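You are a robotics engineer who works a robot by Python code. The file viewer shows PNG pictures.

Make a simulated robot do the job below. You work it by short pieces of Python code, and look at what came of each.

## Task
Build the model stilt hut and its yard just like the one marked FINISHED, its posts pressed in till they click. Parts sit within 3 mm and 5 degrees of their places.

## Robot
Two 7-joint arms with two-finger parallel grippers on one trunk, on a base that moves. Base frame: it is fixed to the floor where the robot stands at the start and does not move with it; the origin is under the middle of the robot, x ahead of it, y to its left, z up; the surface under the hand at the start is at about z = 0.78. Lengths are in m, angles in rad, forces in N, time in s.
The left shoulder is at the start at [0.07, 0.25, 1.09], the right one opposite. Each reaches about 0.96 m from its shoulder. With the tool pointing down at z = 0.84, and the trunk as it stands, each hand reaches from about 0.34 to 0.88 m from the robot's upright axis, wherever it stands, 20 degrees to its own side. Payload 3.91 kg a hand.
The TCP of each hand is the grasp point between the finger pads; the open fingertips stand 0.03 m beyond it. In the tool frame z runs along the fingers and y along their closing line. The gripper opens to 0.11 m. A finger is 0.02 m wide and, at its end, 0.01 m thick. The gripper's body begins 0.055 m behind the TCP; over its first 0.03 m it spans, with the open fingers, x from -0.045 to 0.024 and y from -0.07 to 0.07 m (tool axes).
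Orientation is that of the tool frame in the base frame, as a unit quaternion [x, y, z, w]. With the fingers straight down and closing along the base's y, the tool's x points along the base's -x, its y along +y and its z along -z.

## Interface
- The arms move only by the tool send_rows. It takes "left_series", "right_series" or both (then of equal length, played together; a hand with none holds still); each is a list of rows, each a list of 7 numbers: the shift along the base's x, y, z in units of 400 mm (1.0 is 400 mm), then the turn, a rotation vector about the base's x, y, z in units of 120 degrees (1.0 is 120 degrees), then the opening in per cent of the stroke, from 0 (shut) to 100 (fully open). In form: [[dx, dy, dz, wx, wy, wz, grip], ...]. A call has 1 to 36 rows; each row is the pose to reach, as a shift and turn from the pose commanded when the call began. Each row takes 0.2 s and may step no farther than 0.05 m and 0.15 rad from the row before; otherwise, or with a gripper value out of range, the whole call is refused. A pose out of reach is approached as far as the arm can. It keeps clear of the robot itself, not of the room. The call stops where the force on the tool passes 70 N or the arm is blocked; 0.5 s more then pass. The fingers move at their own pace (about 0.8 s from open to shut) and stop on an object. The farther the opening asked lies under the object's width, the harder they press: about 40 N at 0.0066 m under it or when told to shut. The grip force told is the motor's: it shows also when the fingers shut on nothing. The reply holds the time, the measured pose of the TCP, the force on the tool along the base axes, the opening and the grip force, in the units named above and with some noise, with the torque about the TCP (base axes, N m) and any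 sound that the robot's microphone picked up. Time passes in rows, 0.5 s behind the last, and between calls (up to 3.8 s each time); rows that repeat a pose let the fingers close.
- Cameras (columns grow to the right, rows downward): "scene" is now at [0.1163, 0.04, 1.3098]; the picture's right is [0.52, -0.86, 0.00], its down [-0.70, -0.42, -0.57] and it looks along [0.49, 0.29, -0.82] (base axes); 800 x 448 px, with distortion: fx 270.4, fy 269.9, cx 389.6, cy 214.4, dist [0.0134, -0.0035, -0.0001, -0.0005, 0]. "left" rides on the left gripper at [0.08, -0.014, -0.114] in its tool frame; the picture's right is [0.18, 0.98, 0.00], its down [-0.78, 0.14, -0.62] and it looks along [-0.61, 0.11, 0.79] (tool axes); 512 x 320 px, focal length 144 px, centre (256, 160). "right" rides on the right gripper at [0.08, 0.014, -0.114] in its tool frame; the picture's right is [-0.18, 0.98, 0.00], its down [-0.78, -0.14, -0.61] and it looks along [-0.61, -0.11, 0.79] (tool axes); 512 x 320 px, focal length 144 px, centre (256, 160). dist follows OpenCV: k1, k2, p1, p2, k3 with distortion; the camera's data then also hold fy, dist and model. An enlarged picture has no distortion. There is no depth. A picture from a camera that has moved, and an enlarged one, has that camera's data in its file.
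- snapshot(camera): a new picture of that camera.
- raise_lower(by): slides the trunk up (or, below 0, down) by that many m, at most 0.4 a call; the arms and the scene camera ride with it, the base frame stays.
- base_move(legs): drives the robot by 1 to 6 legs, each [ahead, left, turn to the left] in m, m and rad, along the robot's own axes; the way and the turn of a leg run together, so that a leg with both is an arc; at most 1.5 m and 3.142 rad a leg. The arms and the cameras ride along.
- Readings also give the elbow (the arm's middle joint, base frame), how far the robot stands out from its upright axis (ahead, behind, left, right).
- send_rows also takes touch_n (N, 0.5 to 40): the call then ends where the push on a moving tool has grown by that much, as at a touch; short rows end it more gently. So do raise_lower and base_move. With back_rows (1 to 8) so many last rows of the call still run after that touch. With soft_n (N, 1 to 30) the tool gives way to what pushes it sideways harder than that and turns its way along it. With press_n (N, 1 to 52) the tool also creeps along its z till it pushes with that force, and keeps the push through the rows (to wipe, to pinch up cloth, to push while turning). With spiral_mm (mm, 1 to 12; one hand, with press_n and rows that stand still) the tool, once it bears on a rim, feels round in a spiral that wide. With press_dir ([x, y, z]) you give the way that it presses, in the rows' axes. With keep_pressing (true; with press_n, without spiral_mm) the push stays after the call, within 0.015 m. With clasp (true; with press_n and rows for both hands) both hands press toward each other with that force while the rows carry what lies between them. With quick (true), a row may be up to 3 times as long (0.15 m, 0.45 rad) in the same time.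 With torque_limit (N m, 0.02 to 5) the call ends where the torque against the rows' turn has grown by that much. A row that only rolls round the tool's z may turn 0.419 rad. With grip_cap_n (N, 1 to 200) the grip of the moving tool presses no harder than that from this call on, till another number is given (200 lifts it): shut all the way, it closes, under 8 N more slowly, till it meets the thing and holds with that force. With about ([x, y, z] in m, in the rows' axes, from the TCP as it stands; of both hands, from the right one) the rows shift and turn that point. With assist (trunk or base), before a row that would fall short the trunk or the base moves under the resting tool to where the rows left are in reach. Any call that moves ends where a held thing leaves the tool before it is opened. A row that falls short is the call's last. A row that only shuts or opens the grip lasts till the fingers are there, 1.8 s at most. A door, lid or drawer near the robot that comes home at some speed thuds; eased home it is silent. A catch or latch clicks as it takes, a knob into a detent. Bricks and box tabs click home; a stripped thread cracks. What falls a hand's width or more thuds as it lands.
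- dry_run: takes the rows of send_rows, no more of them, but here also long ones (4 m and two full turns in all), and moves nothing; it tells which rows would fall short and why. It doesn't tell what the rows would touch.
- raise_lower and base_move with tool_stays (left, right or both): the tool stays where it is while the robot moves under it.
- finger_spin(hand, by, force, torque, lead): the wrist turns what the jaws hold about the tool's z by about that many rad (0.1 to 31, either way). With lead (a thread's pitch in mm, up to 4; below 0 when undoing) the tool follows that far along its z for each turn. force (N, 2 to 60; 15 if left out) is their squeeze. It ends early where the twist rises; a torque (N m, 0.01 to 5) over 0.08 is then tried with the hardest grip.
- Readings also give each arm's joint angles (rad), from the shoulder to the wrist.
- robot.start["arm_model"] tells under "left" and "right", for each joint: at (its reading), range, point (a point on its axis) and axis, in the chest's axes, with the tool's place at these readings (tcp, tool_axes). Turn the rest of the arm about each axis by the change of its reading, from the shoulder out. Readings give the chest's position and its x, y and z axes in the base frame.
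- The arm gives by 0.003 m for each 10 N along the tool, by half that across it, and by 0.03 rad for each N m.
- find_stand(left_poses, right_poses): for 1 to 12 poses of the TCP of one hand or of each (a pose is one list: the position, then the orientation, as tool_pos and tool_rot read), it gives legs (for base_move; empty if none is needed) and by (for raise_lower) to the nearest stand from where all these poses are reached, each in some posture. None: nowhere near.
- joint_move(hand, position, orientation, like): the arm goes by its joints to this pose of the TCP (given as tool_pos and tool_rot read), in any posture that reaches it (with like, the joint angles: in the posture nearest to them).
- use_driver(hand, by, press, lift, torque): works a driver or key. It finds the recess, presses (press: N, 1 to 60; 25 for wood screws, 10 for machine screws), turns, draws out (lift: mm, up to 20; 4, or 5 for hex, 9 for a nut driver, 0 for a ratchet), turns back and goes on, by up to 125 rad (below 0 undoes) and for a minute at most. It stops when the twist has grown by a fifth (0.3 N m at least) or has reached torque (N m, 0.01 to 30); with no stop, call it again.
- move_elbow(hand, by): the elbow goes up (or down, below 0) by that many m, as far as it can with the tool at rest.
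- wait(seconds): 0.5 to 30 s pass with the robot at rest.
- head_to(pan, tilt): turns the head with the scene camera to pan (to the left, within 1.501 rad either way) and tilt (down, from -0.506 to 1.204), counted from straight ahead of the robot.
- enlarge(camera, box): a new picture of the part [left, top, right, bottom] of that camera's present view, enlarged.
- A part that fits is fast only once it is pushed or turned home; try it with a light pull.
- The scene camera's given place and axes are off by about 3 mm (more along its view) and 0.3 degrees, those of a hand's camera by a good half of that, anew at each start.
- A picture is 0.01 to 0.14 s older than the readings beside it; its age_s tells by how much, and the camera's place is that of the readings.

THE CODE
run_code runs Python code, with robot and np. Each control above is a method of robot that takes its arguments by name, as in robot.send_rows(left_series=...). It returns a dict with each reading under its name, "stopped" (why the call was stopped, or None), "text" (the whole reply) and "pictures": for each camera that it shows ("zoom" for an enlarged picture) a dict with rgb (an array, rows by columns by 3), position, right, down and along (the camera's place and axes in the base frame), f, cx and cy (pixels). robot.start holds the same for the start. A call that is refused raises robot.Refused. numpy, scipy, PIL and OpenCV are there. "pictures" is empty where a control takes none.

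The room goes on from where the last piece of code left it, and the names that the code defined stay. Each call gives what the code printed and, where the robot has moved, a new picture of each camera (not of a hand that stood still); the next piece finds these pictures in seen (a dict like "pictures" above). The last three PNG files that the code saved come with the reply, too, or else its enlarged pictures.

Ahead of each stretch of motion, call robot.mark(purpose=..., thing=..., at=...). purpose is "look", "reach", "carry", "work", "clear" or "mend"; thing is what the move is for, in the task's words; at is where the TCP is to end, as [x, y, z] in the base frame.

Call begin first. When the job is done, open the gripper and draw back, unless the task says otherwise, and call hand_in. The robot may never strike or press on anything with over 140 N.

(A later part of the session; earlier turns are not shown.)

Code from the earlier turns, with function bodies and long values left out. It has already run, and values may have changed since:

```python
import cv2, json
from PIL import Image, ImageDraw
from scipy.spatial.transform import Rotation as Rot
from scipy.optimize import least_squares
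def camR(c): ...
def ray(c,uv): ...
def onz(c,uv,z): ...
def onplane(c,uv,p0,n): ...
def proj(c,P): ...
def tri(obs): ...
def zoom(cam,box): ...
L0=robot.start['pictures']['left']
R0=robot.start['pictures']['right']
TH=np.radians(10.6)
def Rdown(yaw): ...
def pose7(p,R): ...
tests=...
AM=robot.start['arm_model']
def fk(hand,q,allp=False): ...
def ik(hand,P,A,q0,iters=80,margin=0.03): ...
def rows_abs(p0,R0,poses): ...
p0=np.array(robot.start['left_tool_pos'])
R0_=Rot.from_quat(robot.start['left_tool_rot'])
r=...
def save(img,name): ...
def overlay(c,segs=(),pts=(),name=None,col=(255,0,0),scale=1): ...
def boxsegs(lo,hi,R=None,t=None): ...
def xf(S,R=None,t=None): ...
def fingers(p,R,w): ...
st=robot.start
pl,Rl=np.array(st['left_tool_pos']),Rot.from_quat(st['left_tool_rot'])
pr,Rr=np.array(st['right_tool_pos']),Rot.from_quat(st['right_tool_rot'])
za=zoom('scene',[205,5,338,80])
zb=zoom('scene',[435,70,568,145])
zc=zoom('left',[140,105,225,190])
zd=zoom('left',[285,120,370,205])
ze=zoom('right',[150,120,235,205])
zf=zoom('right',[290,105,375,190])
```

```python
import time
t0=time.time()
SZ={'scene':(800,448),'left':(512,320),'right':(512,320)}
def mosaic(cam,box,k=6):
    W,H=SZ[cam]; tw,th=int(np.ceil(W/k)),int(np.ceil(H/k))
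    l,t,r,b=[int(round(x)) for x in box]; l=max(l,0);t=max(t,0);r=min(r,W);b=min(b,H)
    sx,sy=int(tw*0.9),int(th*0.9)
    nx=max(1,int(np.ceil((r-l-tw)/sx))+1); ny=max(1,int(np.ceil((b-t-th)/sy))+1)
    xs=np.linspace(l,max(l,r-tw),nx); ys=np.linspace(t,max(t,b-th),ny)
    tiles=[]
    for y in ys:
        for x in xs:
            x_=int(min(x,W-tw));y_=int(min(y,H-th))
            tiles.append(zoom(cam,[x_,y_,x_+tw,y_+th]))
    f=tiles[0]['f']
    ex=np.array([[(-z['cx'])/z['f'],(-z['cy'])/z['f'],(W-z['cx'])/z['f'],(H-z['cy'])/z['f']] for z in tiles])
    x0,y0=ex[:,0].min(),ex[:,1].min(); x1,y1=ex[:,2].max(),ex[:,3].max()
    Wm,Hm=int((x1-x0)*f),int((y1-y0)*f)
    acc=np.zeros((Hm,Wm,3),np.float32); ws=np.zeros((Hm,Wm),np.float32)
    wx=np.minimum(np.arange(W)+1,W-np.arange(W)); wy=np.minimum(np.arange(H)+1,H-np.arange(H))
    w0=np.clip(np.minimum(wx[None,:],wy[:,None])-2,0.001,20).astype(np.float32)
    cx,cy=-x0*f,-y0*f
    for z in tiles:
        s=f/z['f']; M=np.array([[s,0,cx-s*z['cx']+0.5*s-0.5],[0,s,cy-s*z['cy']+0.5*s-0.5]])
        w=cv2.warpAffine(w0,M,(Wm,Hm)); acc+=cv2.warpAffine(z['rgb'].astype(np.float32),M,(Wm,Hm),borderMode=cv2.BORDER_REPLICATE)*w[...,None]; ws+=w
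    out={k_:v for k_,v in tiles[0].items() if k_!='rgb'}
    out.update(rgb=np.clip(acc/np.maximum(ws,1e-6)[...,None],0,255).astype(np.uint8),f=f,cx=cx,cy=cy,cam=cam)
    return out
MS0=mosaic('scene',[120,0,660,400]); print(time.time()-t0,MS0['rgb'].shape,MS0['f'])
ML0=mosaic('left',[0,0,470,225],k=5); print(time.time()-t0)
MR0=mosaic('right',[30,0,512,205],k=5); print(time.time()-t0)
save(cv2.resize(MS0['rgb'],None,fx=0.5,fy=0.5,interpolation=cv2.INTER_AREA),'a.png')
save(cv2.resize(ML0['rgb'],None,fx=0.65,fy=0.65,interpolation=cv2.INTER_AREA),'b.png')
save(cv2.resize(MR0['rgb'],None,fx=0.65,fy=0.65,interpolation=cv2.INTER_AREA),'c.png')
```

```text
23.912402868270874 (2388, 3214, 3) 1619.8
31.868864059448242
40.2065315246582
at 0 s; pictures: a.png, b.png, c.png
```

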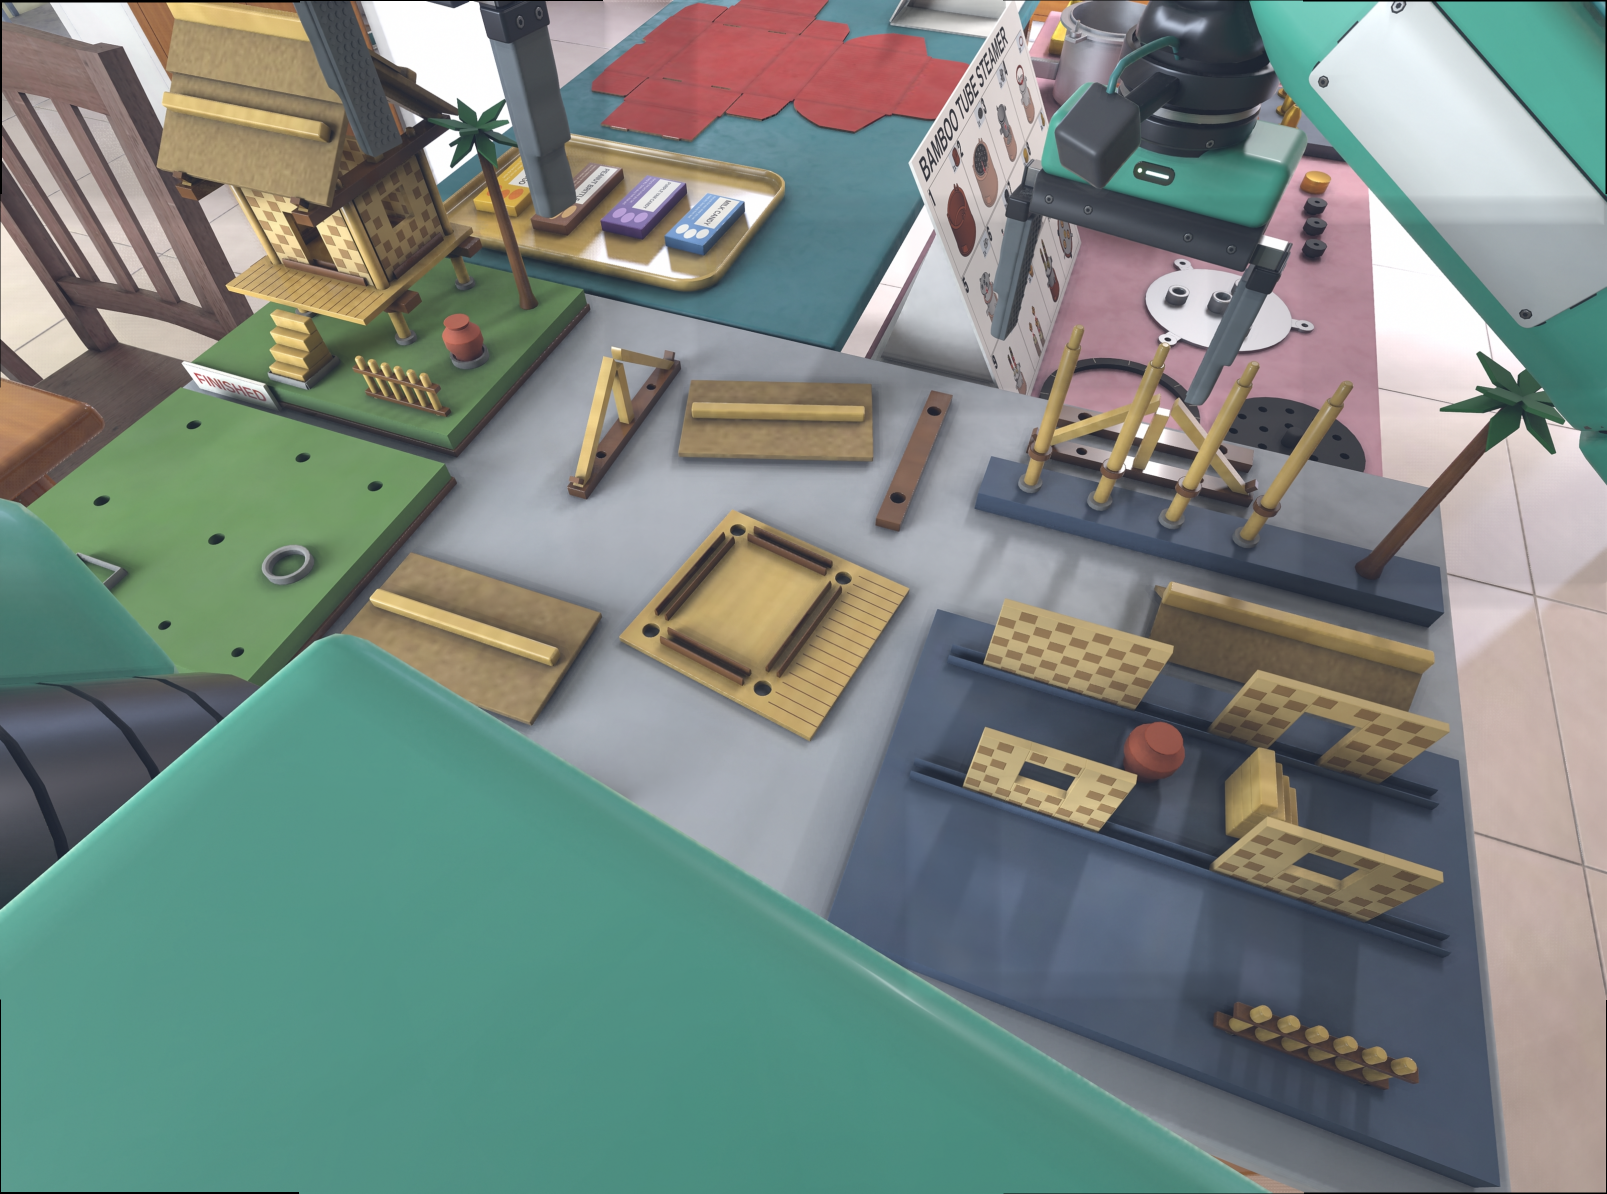

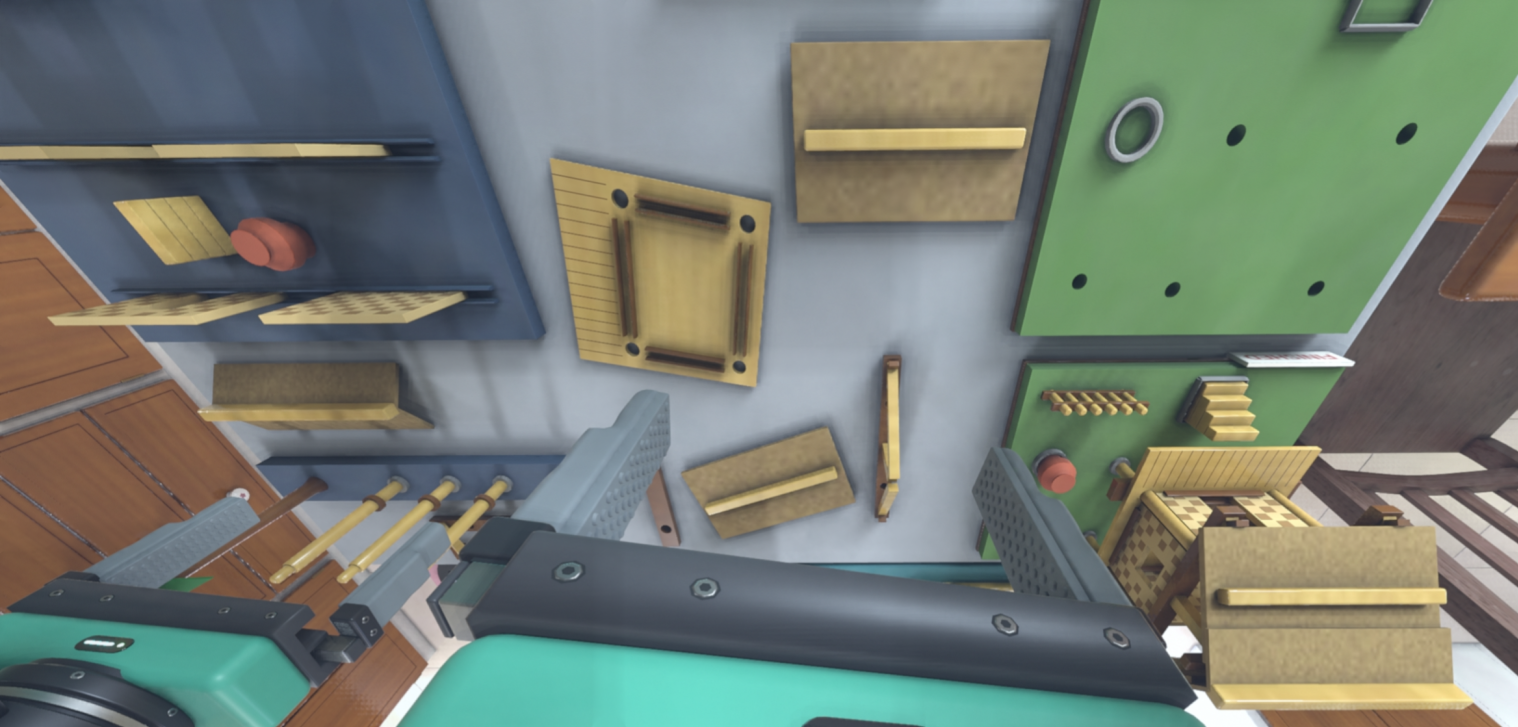

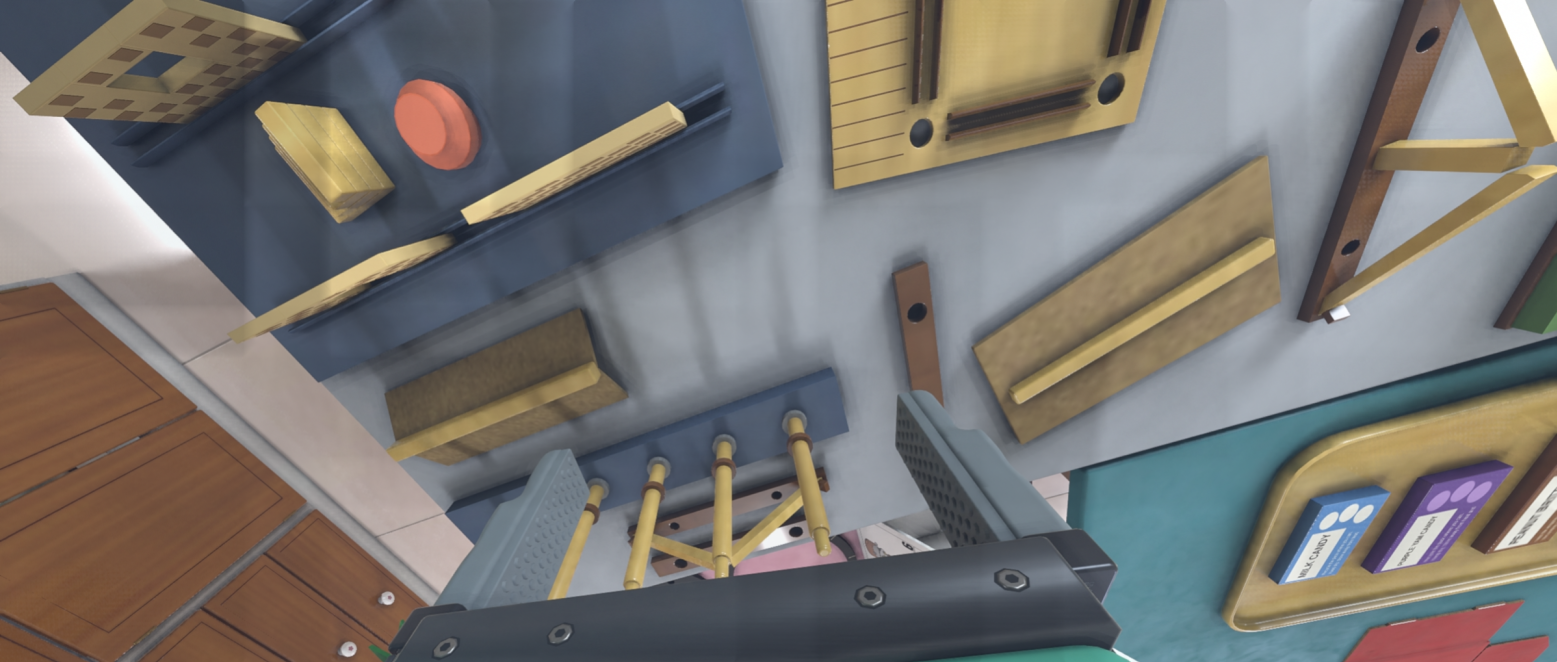

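```python
def darkc(c,uv,r=18):
    u,v=int(uv[0]),int(uv[1]); g=c['rgb'][max(v-r,0):v+r+1,max(u-r,0):u+r+1].astype(float).mean(2)
    o=(max(u-r,0),max(v-r,0)); g=cv2.GaussianBlur(g,(0,0),0.7)
    bg=np.median(np.r_[g[0],g[-1],g[:,0],g[:,-1]]); cy_,cx_=v-o[1],u-o[0]
    fg=np.percentile(g[cy_-3:cy_+4,cx_-3:cx_+4],60)
    m=(g<(bg+fg)/2).astype(np.uint8); n,lab=cv2.connectedComponents(m); l=lab[cy_,cx_]
    ys,xs=np.nonzero(lab==l); return np.array([xs.mean()+o[0]+0.5,ys.mean()+o[1]+0.5])
def crops(items,name,r=24,k=4,ncol=8):
    tiles=[]
    for lab,c,uv in items:
        M=np.array([[k,0,r*k-uv[0]*k+0.5*k-0.5],[0,k,r*k-uv[1]*k+0.5*k-0.5]])
        t=cv2.warpAffine(c['rgb'],M,(2*r*k,2*r*k),flags=cv2.INTER_CUBIC); m=r*k
        for a,b in [((m-14,m),(m-4,m)),((m+4,m),(m+14,m)),((m,m-14),(m,m-4)),((m,m+4),(m,m+14))]: cv2.line(t,a,b,(255,0,255),1)
        cv2.putText(t,lab,(2,12),0,0.45,(255,255,255),1); tiles.append(t)
    while len(tiles)%ncol: tiles.append(tiles[0]*0)
    save(np.vstack([np.hstack(tiles[i:i+ncol]) for i in range(0,len(tiles),ncol)]),name)
PIC=dict(S0=MS0,L0=ML0,R0=MR0); sc=dict(S0=0.5,L0=0.65,R0=0.65)
raw={
'hFR':dict(S0=(216,539),L0=(1236,134)),'hFL':dict(S0=(101,500),L0=(1406,133)),'hBL':dict(S0=(193,425),L0=(1316,288)),'hBR':dict(S0=(302,457),L0=(1172,289)),'hP':dict(S0=(374,486),L0=(1079,281)),
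'hb1a':dict(S0=(897,497),R0=(916,312)),'hb1b':dict(S0=(934,411),L0=(667,529)),'ht1a':dict(S0=(600,454),R0=(1427,40)),'ht1b':dict(S0=(651,386),R0=(1351,246)),
'dc1':dict(S0=(736,510),L0=(755,386),R0=(1135,122)),'dc2':dict(S0=(909,589),L0=(580,358),R0=(835,188)),'dc3':dict(S0=(808,737),L0=(551,158)),'dc4':dict(S0=(619,636),L0=(771,202)),
'p1':dict(S0=(1078,328),R0=(824,551)),'p3':dict(S0=(1252,366),L0=(343,579)),'p4':dict(S0=(1346,385),L0=(276,579)),
'ra1':dict(S0=(600,613),L0=(797,222)),'ra2':dict(S0=(411,554),L0=(1015,219)),'ra3':dict(S0=(530,721),L0=(792,43)),
'rb1':dict(S0=(872,458),L0=(683,473),R0=(974,348)),'rb2':dict(S0=(679,455),L0=(827,428),R0=(1267,155)),'rb3':dict(S0=(691,380),L0=(854,499),R0=(1279,301)),'rb4':dict(S0=(871,384),L0=(722,537),R0=(1021,442)),
'w1':dict(S0=(1006,599),L0=(405,322),R0=(687,125)),'w2':dict(S0=(1173,645),L0=(262,323),R0=(470,225)),'w3':dict(S0=(1449,725),L0=(54,324),R0=(234,343)),
}
OBS={}
for k,d in raw.items():
    for p,uv in d.items():
        uv=(np.array(uv)+0.5)/sc[p]
        if k[0]=='h': uv=darkc(PIC[p],uv,r=22 if k not in('hb1b','ht1a','ht1b') else 14)
        OBS[(k,p)]=uv
it=[(k+p,PIC[p],uv) for (k,p),uv in OBS.items()]
crops(it[:32],'a.png');crops(it[32:],'b.png')
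```

```text
at 0 s; pictures: a.png, b.png
```

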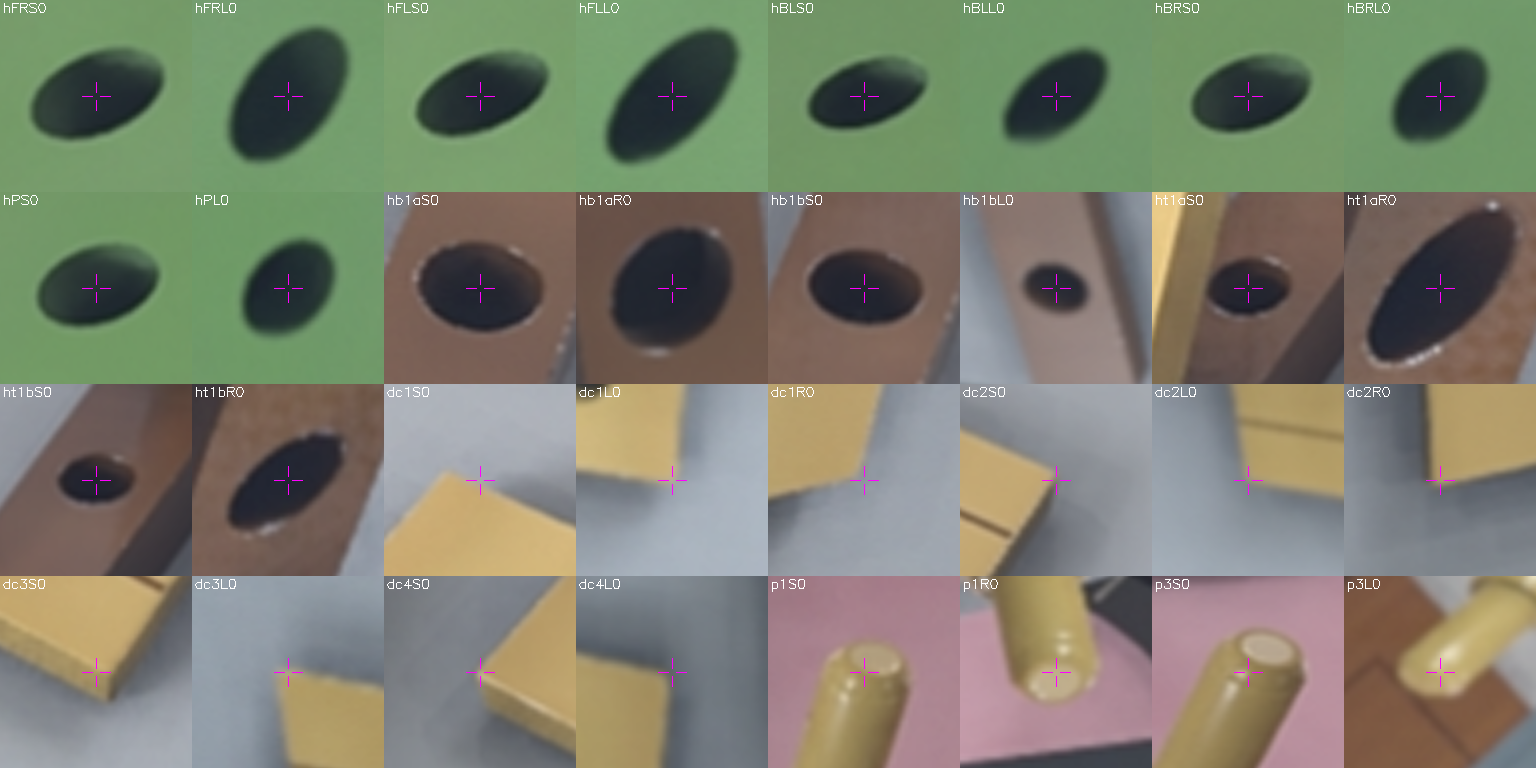

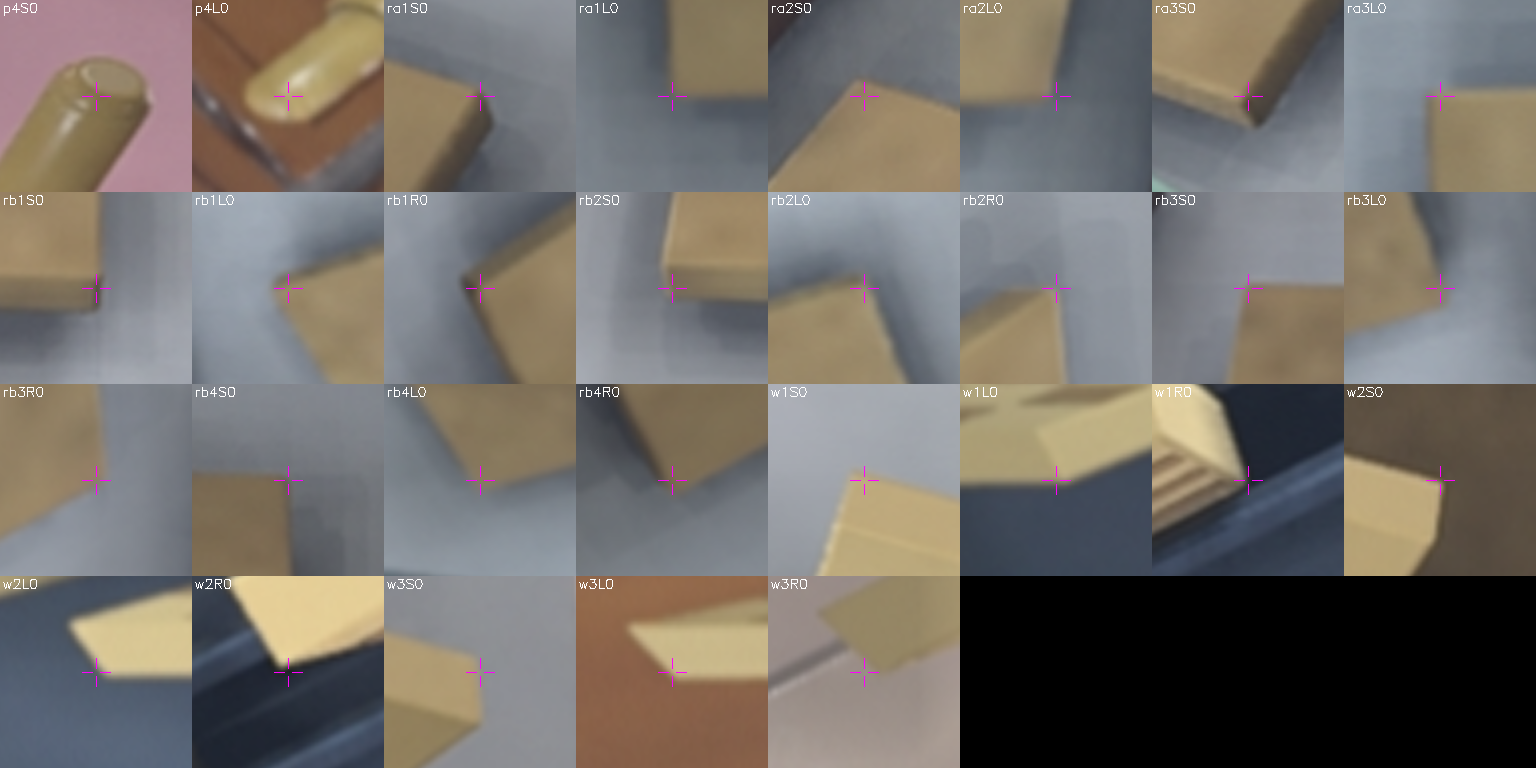

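```python
def fixsheet(keys,pos,r=24,k=4,ncol=8):
    for (x,y) in pos:
        i=int(y//(2*r*k))*ncol+int(x//(2*r*k))
        OBS[keys[i]]=OBS[keys[i]]+(np.array([x%(2*r*k),y%(2*r*k)])-r*k)/k
keys=list(OBS.keys())
fixsheet(keys[:32],[(97,94),(482,94),(868,93),(1251,93),(98,285),(447,471),(677,484),(862,477),(1058,474),(1247,485),(1433,486),(108,680),(277,670),(480,675),(670,672),(874,659),(1054,685),(1267,649),(1429,679)])
fixsheet(keys[32:],[(109,78),(273,105),(481,92),(671,99),(858,80),(1052,99),(1246,104),(1432,90),(99,276),(277,295),(479,287),(662,264),(871,285),(1058,287),(1246,283),(1446,305),(107,482),(288,475),(480,493),(676,497),(851,471),(1066,484),(1246,481),(1443,480),(108,677),(281,667),(477,657),(677,679),(882,675)])
SCR={}
for p,h,l in [('L0','left',[(568,571),(705,587),(1005,624),(1117,638)]),('R0','right',[(446,647),(560,633),(870,596),(1012,579)]),('S0','right',[(1231,250),(1188,237),(1088,210),(1048,199)]),('L0','right',[(57,593),(107,598),(224,610),(272,615)])]:
    for i,uv in enumerate(l): SCR[(i,p,h)]=(np.array(uv)+0.5)/sc[p]
crops([(str(k),PIC[k[1]],uv) for k,uv in SCR.items()],'a.png',r=32,k=3)
```

```text
at 0 s; pictures: a.png
```

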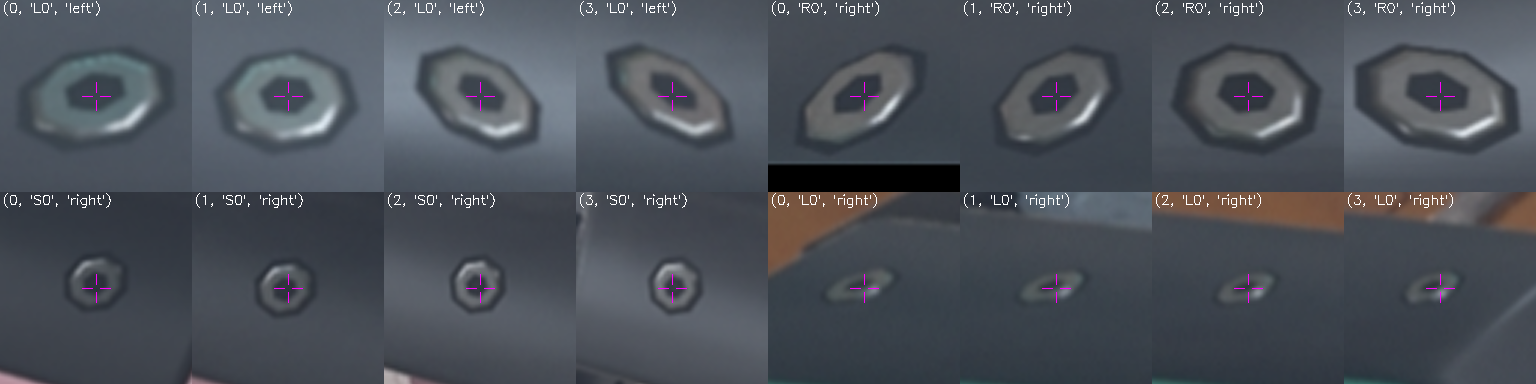

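```python
for k,(x,y) in zip(list(SCR.keys()),[(95,93),(287,95),(477,93),(673,97),(859,95),(1055,96),(1247,95),(1438,93),(96,282),(286,288),(477,285),(676,287),(860,286),(1052,286),(1246,287),(1432,287)]):
    SCR[k]=SCR[k]+(np.array([x%192,y%192])-96)/3
print(st['left_tool_pos'],st['left_tool_rot'],st['right_tool_pos'],st['right_tool_rot'])
for c,p,R in [(L0,pl,Rl),(R0,pr,Rr)]:
    print(R.inv().apply(c['position']-p),'\n',camR(c)@R.as_matrix())
TOOL={('L0','left'):(pl,Rl),('R0','right'):(pr,Rr),('S0','right'):(pr,Rr),('L0','right'):(pr,Rr)}
CAL={k:np.zeros(6) for k in SZ}
def corr(c,d=None):
    d=CAL[c['cam']] if d is None else d
    R=camR(c); o=dict(c); o['position']=np.array(c['position'])+R.T@d[:3]
    R2=Rot.from_rotvec(d[3:]).as_matrix()@R
    o['right'],o['down'],o['along']=R2; return o
def BA(verbose=True):
    names=sorted({k for k,p in OBS}); idx={n:i for i,n in enumerate(names)}
    P0=np.array([tri([(corr(PIC[p]),uv) for (k,p),uv in OBS.items() if k==n])[0] for n in names])
    cams=['scene','left','right']
    x0=np.r_[np.concatenate([CAL[c] for c in cams]),[0.024,-0.065,0.045,0.027],P0.ravel()]
    def res(x,lab=None):
        cal={c:x[6*i:6*i+6] for i,c in enumerate(cams)}; s=x[18:22]; P=x[22:].reshape(-1,3)
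        C={p:corr(PIC[p],cal[PIC[p]['cam']]) for p in PIC}; r=[]
        for (k,p),uv in OBS.items():
            r.append((proj(C[p],P[idx[k]])-uv)/0.8)
        for (i,p,h),uv in SCR.items():
            t,R=TOOL[(p,h)]; y=[-s[2],-s[3],s[3],s[2]][i]
            r.append((proj(C[p],t+R.apply([s[0],y,s[1]]))-uv)/1.5)
        for c in cams:
            sg=np.r_[.003,.003,.004,[np.radians(.3)]*3]*(1 if c=='scene' else .55)
            r.append(cal[c]/sg)
        return np.concatenate(r)
    so=least_squares(res,x0,x_scale=0.001,loss='soft_l1',f_scale=1.5)
    x=so.x; sd=np.sqrt(np.diag(np.linalg.inv(so.jac.T@so.jac)))
    for i,c in enumerate(cams):
        CAL[c]=x[6*i:6*i+6].copy(); print(c,'mm',CAL[c][:3]*1e3,'deg',np.degrees(CAL[c][3:]),'sd',sd[6*i:6*i+3]*1e3,np.degrees(sd[6*i+3:6*i+6]))
    print('screw',x[18:22]); r=res(x); n=len(OBS)
    e=np.linalg.norm(r[:2*n].reshape(-1,2),axis=1)*0.8; print('rms px',np.sqrt((e**2).mean()),[(k,round(a,1)) for k,a in zip(OBS,e) if a>1.8])
    print('screw res',np.linalg.norm(r[2*n:2*n+2*len(SCR)].reshape(-1,2),axis=1)*1.5)
    return {n:x[22:].reshape(-1,3)[i] for n,i in idx.items()}
PT=BA()
for k,v in PT.items(): print(k,v)
```

```text
[0.3957, 0.4135, 1.1313] [0.0, 1.0, -0.001, -0.001] [0.5671, 0.1094, 1.0291] [-0.002, 1.0, -0.001, 0.0]
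[ 0.081  -0.015  -0.1149] 
 [[ 0.1786  0.9839  0.0004]
 [-0.7751  0.141  -0.6159]
 [-0.6061  0.1097  0.7878]]
[ 0.0801  0.0161 -0.1145] 
 [[-0.1826  0.9832 -0.0019]
 [-0.776  -0.1453 -0.6138]
 [-0.6037 -0.1106  0.7895]]
scene mm [-3.8703 -0.1308  5.1938] deg [-0.0276  0.0891  0.1121] sd [0.9525 1.3433 1.5758] [0.1138 0.0606 0.0695]
left mm [-0.8497  0.9988 -1.0194] deg [-0.1704  0.0691 -0.095 ] sd [0.2757 1.1606 1.5586] [0.0919 0.039  0.0508]
right mm [-2.0688 -0.4074  0.5392] deg [0.0668 0.1485 0.1317] sd [0.272  1.1587 1.5577] [0.1031 0.0673 0.0706]
screw [ 0.0236 -0.0645  0.0462  0.0253]
rms px 2.2199147056830832 [(('w1', 'L0'), np.float64(7.6)), (('w1', 'R0'), np.float64(15.1))]
screw res [0.2761 0.6293 0.8674 1.4825 0.6649 0.2837 0.7146 0.4989 0.6818 0.3505 0.0746 0.6981 0.3348 0.2159 0.4248 0.5622]
dc1 [0.5147 0.3582 0.7837]
dc2 [0.516  0.1834 0.7841]
dc3 [0.3552 0.1824 0.7845]
dc4 [0.354  0.3566 0.7844]
hBL [0.3302 0.8326 0.8033]
hBR [0.3531 0.7103 0.8035]
hFL [0.2276 0.8137 0.8035]
hFR [0.2505 0.6913 0.8037]
hP [0.3615 0.627  0.8036]
hb1a [0.5995 0.2382 0.7875]
hb1b [0.7213 0.2618 0.7875]
ht1a [0.5063 0.4985 0.7871]
ht1b [0.6084 0.5183 0.7873]
p1 [0.6658 0.1426 0.9535]
p3 [0.6869 0.0242 0.9542]
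p4 [ 0.6975 -0.0349  0.9545]
ra1 [0.3629 0.3807 0.7892]
ra2 [0.3295 0.5583 0.7886]
ra3 [0.2586 0.3612 0.7894]
rb1 [0.6334 0.2819 0.7881]
rb2 [0.5452 0.4392 0.7877]
rb3 [0.6372 0.4899 0.7883]
rb4 [0.7258 0.3332 0.788 ]
w1 [0.4728 0.1012 0.8743]
w2 [ 0.4909 -0.0069  0.8774]
w3 [ 0.5203 -0.1649  0.8775]
at 0 s; pictures: none, as the robot has not moved
```

```python
for k in list(OBS):
    if k[0]=='w1': del OBS[k]
PT=BA()
H4=np.array([PT[k] for k in('hFR','hFL','hBR','hBL')]); O=H4.mean(0)
du=(PT['hBR']+PT['hBL']-PT['hFR']-PT['hFL'])/2; dv=(PT['hFL']+PT['hBL']-PT['hFR']-PT['hBR'])/2
print(O,np.linalg.norm(du),np.linalg.norm(dv),np.degrees(np.arctan2(du[1],du[0])),np.degrees(np.arctan2(-dv[0],dv[1])))
TH=(np.arctan2(du[1],du[0])+np.arctan2(-dv[0],dv[1]))/2
U=np.array([np.cos(TH),np.sin(TH),0]);V=np.array([-np.sin(TH),np.cos(TH),0]);Z=np.array([0,0,1.])
def toT(P): P=np.array(P); return np.array([(P-O)@U,(P-O)@V,P[...,2]]).T
def frT(u,v,z): return np.array([O[0],O[1],0])+u*U+v*V+z*Z
for k,v in PT.items(): print(k,toT(v))
def rect(c,org,ex,ey,xr,yr,s=4,grid=10,name=None,gain=1.0):
    # view of the plane org+x*ex+y*ey, ranges in mm, s px per mm, y up
    xs=np.arange(xr[0],xr[1],1/s)+0.5/s; ys=np.arange(yr[1],yr[0],-1/s)-0.5/s
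    X,Y=np.meshgrid(xs,ys); P=np.array(org)+X[...,None]*1e-3*np.array(ex)+Y[...,None]*1e-3*np.array(ey)
    uv=proj(c,P.reshape(-1,3)).reshape(len(ys),len(xs),2).astype(np.float32)-0.5
    a=cv2.remap(c['rgb'],uv[...,0],uv[...,1],cv2.INTER_CUBIC)
    a=np.clip(a.astype(float)*gain,0,255).astype(np.uint8)
    if grid:
        b=a.copy()
        for x in range(int(np.ceil(xr[0]/grid))*grid,int(xr[1])+1,grid):
            px=int(round((x-xr[0])*s)); cv2.line(b,(px,0),(px,len(ys)),(255,0,255) if x==0 else (0,255,255),1)
        for y in range(int(np.ceil(yr[0]/grid))*grid,int(yr[1])+1,grid):
            py=int(round((yr[1]-y)*s)); cv2.line(b,(0,py),(len(xs),py),(255,0,255) if y==0 else (0,255,255),1)
        a=cv2.addWeighted(a,0.7,b,0.3,0)
        for x in range(int(np.ceil(xr[0]/grid))*grid,int(xr[1])+1,grid):
            cv2.putText(a,str(x),(int(round((x-xr[0])*s))+1,10),0,0.35,(255,255,255),1)
        for y in range(int(np.ceil(yr[0]/grid))*grid,int(yr[1])+1,grid):
            cv2.putText(a,str(y),(1,int(round((yr[1]-y)*s))-1),0,0.35,(255,255,255),1)
    if name: save(a,name)
    return a
cS,cL,cR=corr(MS0),corr(ML0),corr(MR0)
p=PT['p3']; rect(cS,[p[0],p[1],0.78],-V,Z,(-160,220),(-10,230),s=4,name='a.png')
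m=(PT['ht1a']+PT['ht1b'])/2; e=PT['ht1b']-PT['ht1a']; e[2]=0; e/=np.linalg.norm(e); print(m,e)
a=rect(cS,[m[0],m[1],0.78],e,Z,(-110,110),(-10,90),s=6); b=rect(cR,[m[0],m[1],0.78],e,Z,(-110,110),(-10,90),s=6); save(np.vstack([a,b]),'b.png')
```

```text
scene mm [-4.0676 -0.0546  5.0073] deg [-0.0226  0.0698  0.1084] sd [0.9542 1.3479 1.5768] [0.1147 0.0606 0.0695]
left mm [-0.8296  1.0292 -1.0252] deg [-0.1836  0.079  -0.0968] sd [0.2762 1.1635 1.5597] [0.0928 0.039  0.051 ]
right mm [-2.0116 -0.4027  0.5829] deg [0.0797 0.1713 0.1242] sd [0.2727 1.1616 1.5589] [0.1041 0.0676 0.0708]
screw [ 0.0236 -0.0646  0.0462  0.0253]
rms px 0.47626894274978804 []
screw res [0.2873 0.6241 0.8516 1.4709 0.5471 0.3569 0.8592 0.5416 0.3334 0.2323 0.0735 0.7445 0.1899 0.0989 0.2499 0.4328]
[0.2903 0.762  0.8034] 0.10435001265941223 0.12454845874260313 10.439228703806855 10.597345204487018
dc1 [ 0.147  -0.438   0.7834]
dc2 [ 0.1164 -0.6102  0.7839]
dc3 [-0.0422 -0.5818  0.7845]
dc4 [-0.0115 -0.4103  0.7844]
hBL [0.0521 0.0622 0.8031]
hBR [ 0.0523 -0.0623  0.8033]
hFL [-0.0523  0.0624  0.8034]
hFR [-0.0521 -0.0622  0.8035]
hP [ 0.0453 -0.1458  0.8035]
hb1a [ 0.2086 -0.5715  0.7871]
hb1b [ 0.3324 -0.5707  0.7874]
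ht1a [ 0.1646 -0.2983  0.7867]
ht1b [ 0.2686 -0.2975  0.7869]
p1 [ 0.2564 -0.6776  0.9533]
p3 [ 0.2553 -0.798   0.9541]
p4 [ 0.2549 -0.8581  0.9545]
ra1 [ 0.0017 -0.3882  0.7892]
ra2 [ 0.0012 -0.2075  0.7885]
ra3 [-0.1044 -0.3883  0.7893]
rb1 [ 0.2498 -0.5348  0.7879]
rb2 [ 0.1919 -0.3639  0.7874]
rb3 [ 0.2917 -0.3308  0.788 ]
rb4 [ 0.3501 -0.5012  0.7878]
w2 [ 0.0568 -0.7928  0.8773]
w3 [ 0.0569 -0.9536  0.8774]
[0.5577 0.5087 0.7868] [0.9817 0.1903 0.    ]
at 0 s; pictures: a.png, b.png
```

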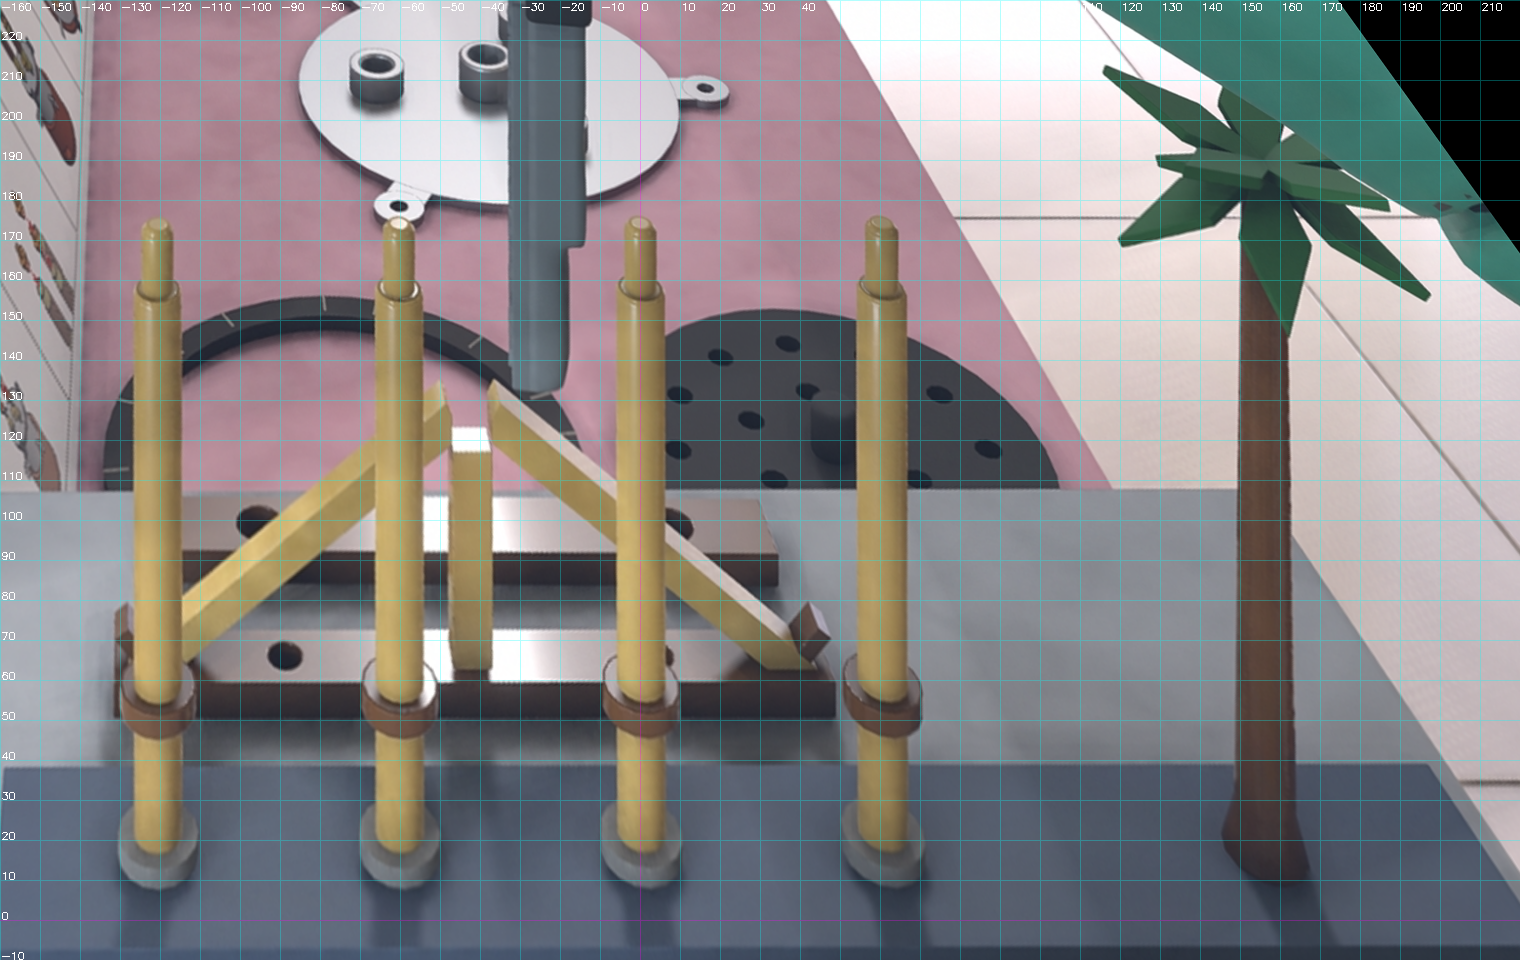

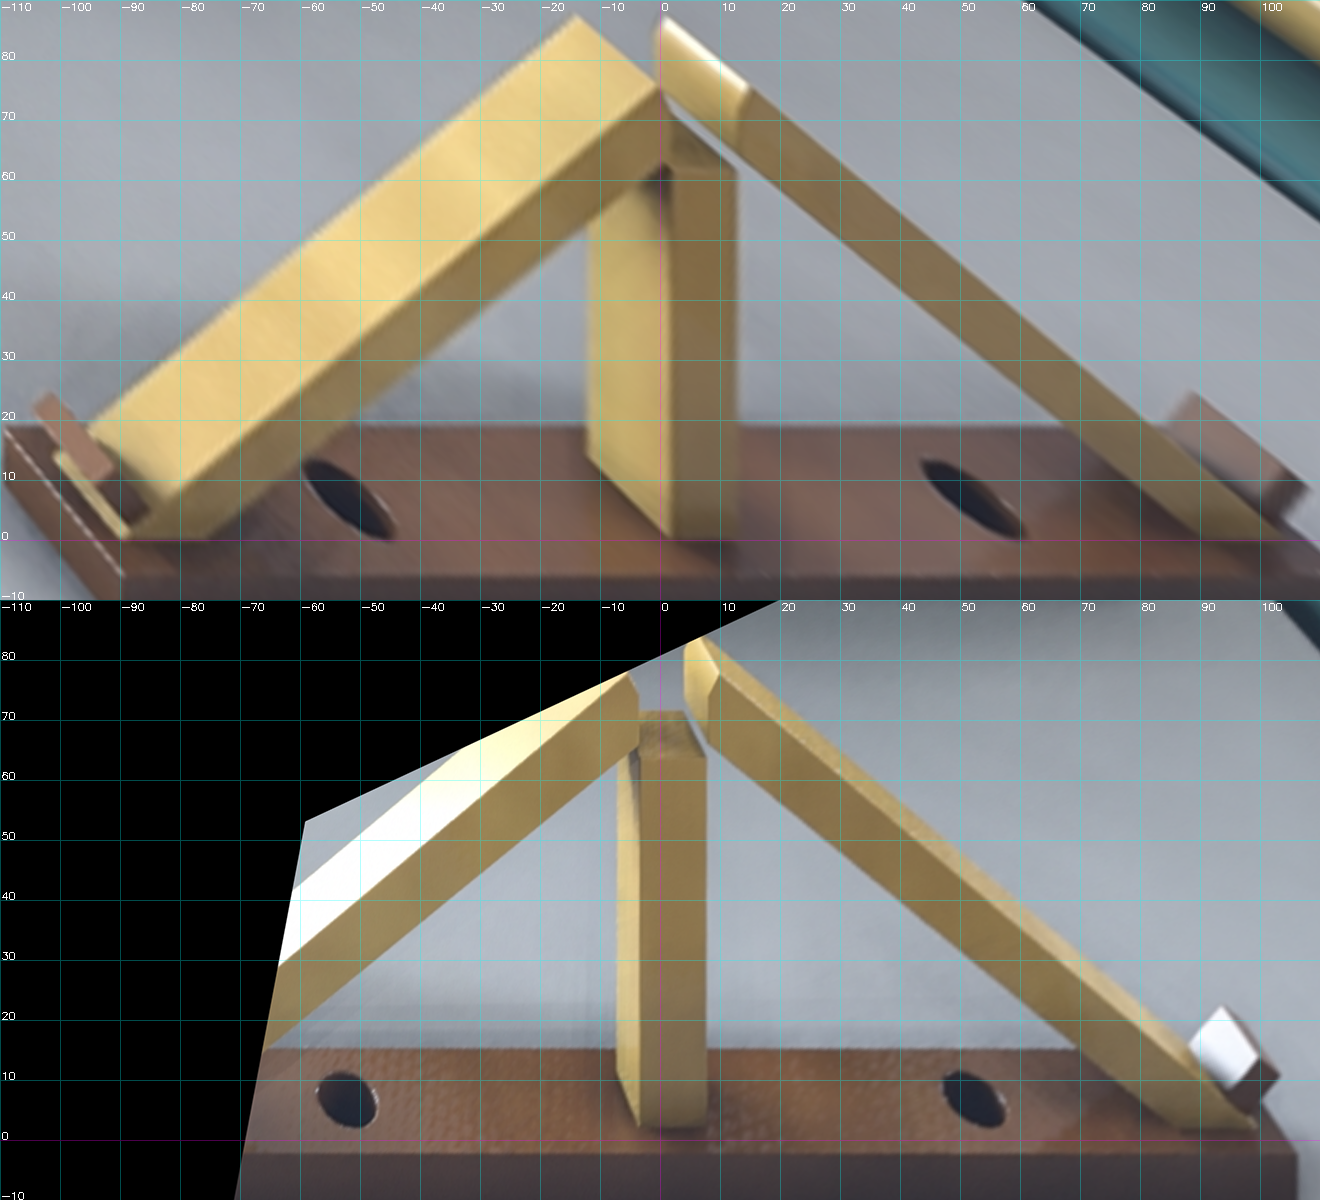

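```python
a=rect(cS,frT(0,0,0.8034),-V,U,(-130,200),(-170,130),s=3);b=rect(cL,frT(0,0,0.8034),-V,U,(-130,200),(-170,130),s=3)
save(np.hstack([a,b]),'a.png')
dm=np.mean([PT[k] for k in('dc1','dc2','dc3','dc4')],0); print(dm)
a=rect(cS,dm,[0,-1,0],[1,0,0],(-100,100),(-95,95),s=4.5);b=rect(cL,dm,[0,-1,0],[1,0,0],(-100,100),(-95,95),s=4.5)
save(np.hstack([a,b]),'b.png')
def crop(c,box,k=1):
    l,t,r,b=[int(x) for x in box]; o=dict(c); im=c['rgb'][max(t,0):b,max(l,0):r]; l=max(l,0);t=max(t,0)
    o['rgb']=cv2.resize(im,None,fx=k,fy=k,interpolation=cv2.INTER_CUBIC) if k!=1 else im.copy()
    o['f']=c['f']*k;o['cx']=(c['cx']-l)*k;o['cy']=(c['cy']-t)*k; return o
cT=crop(cS,(1800,1130,3000,2230),1.3); save(cT['rgb'],'c.png')
```

```text
[0.435  0.2701 0.784 ]
at 0 s; pictures: a.png, b.png, c.png
```

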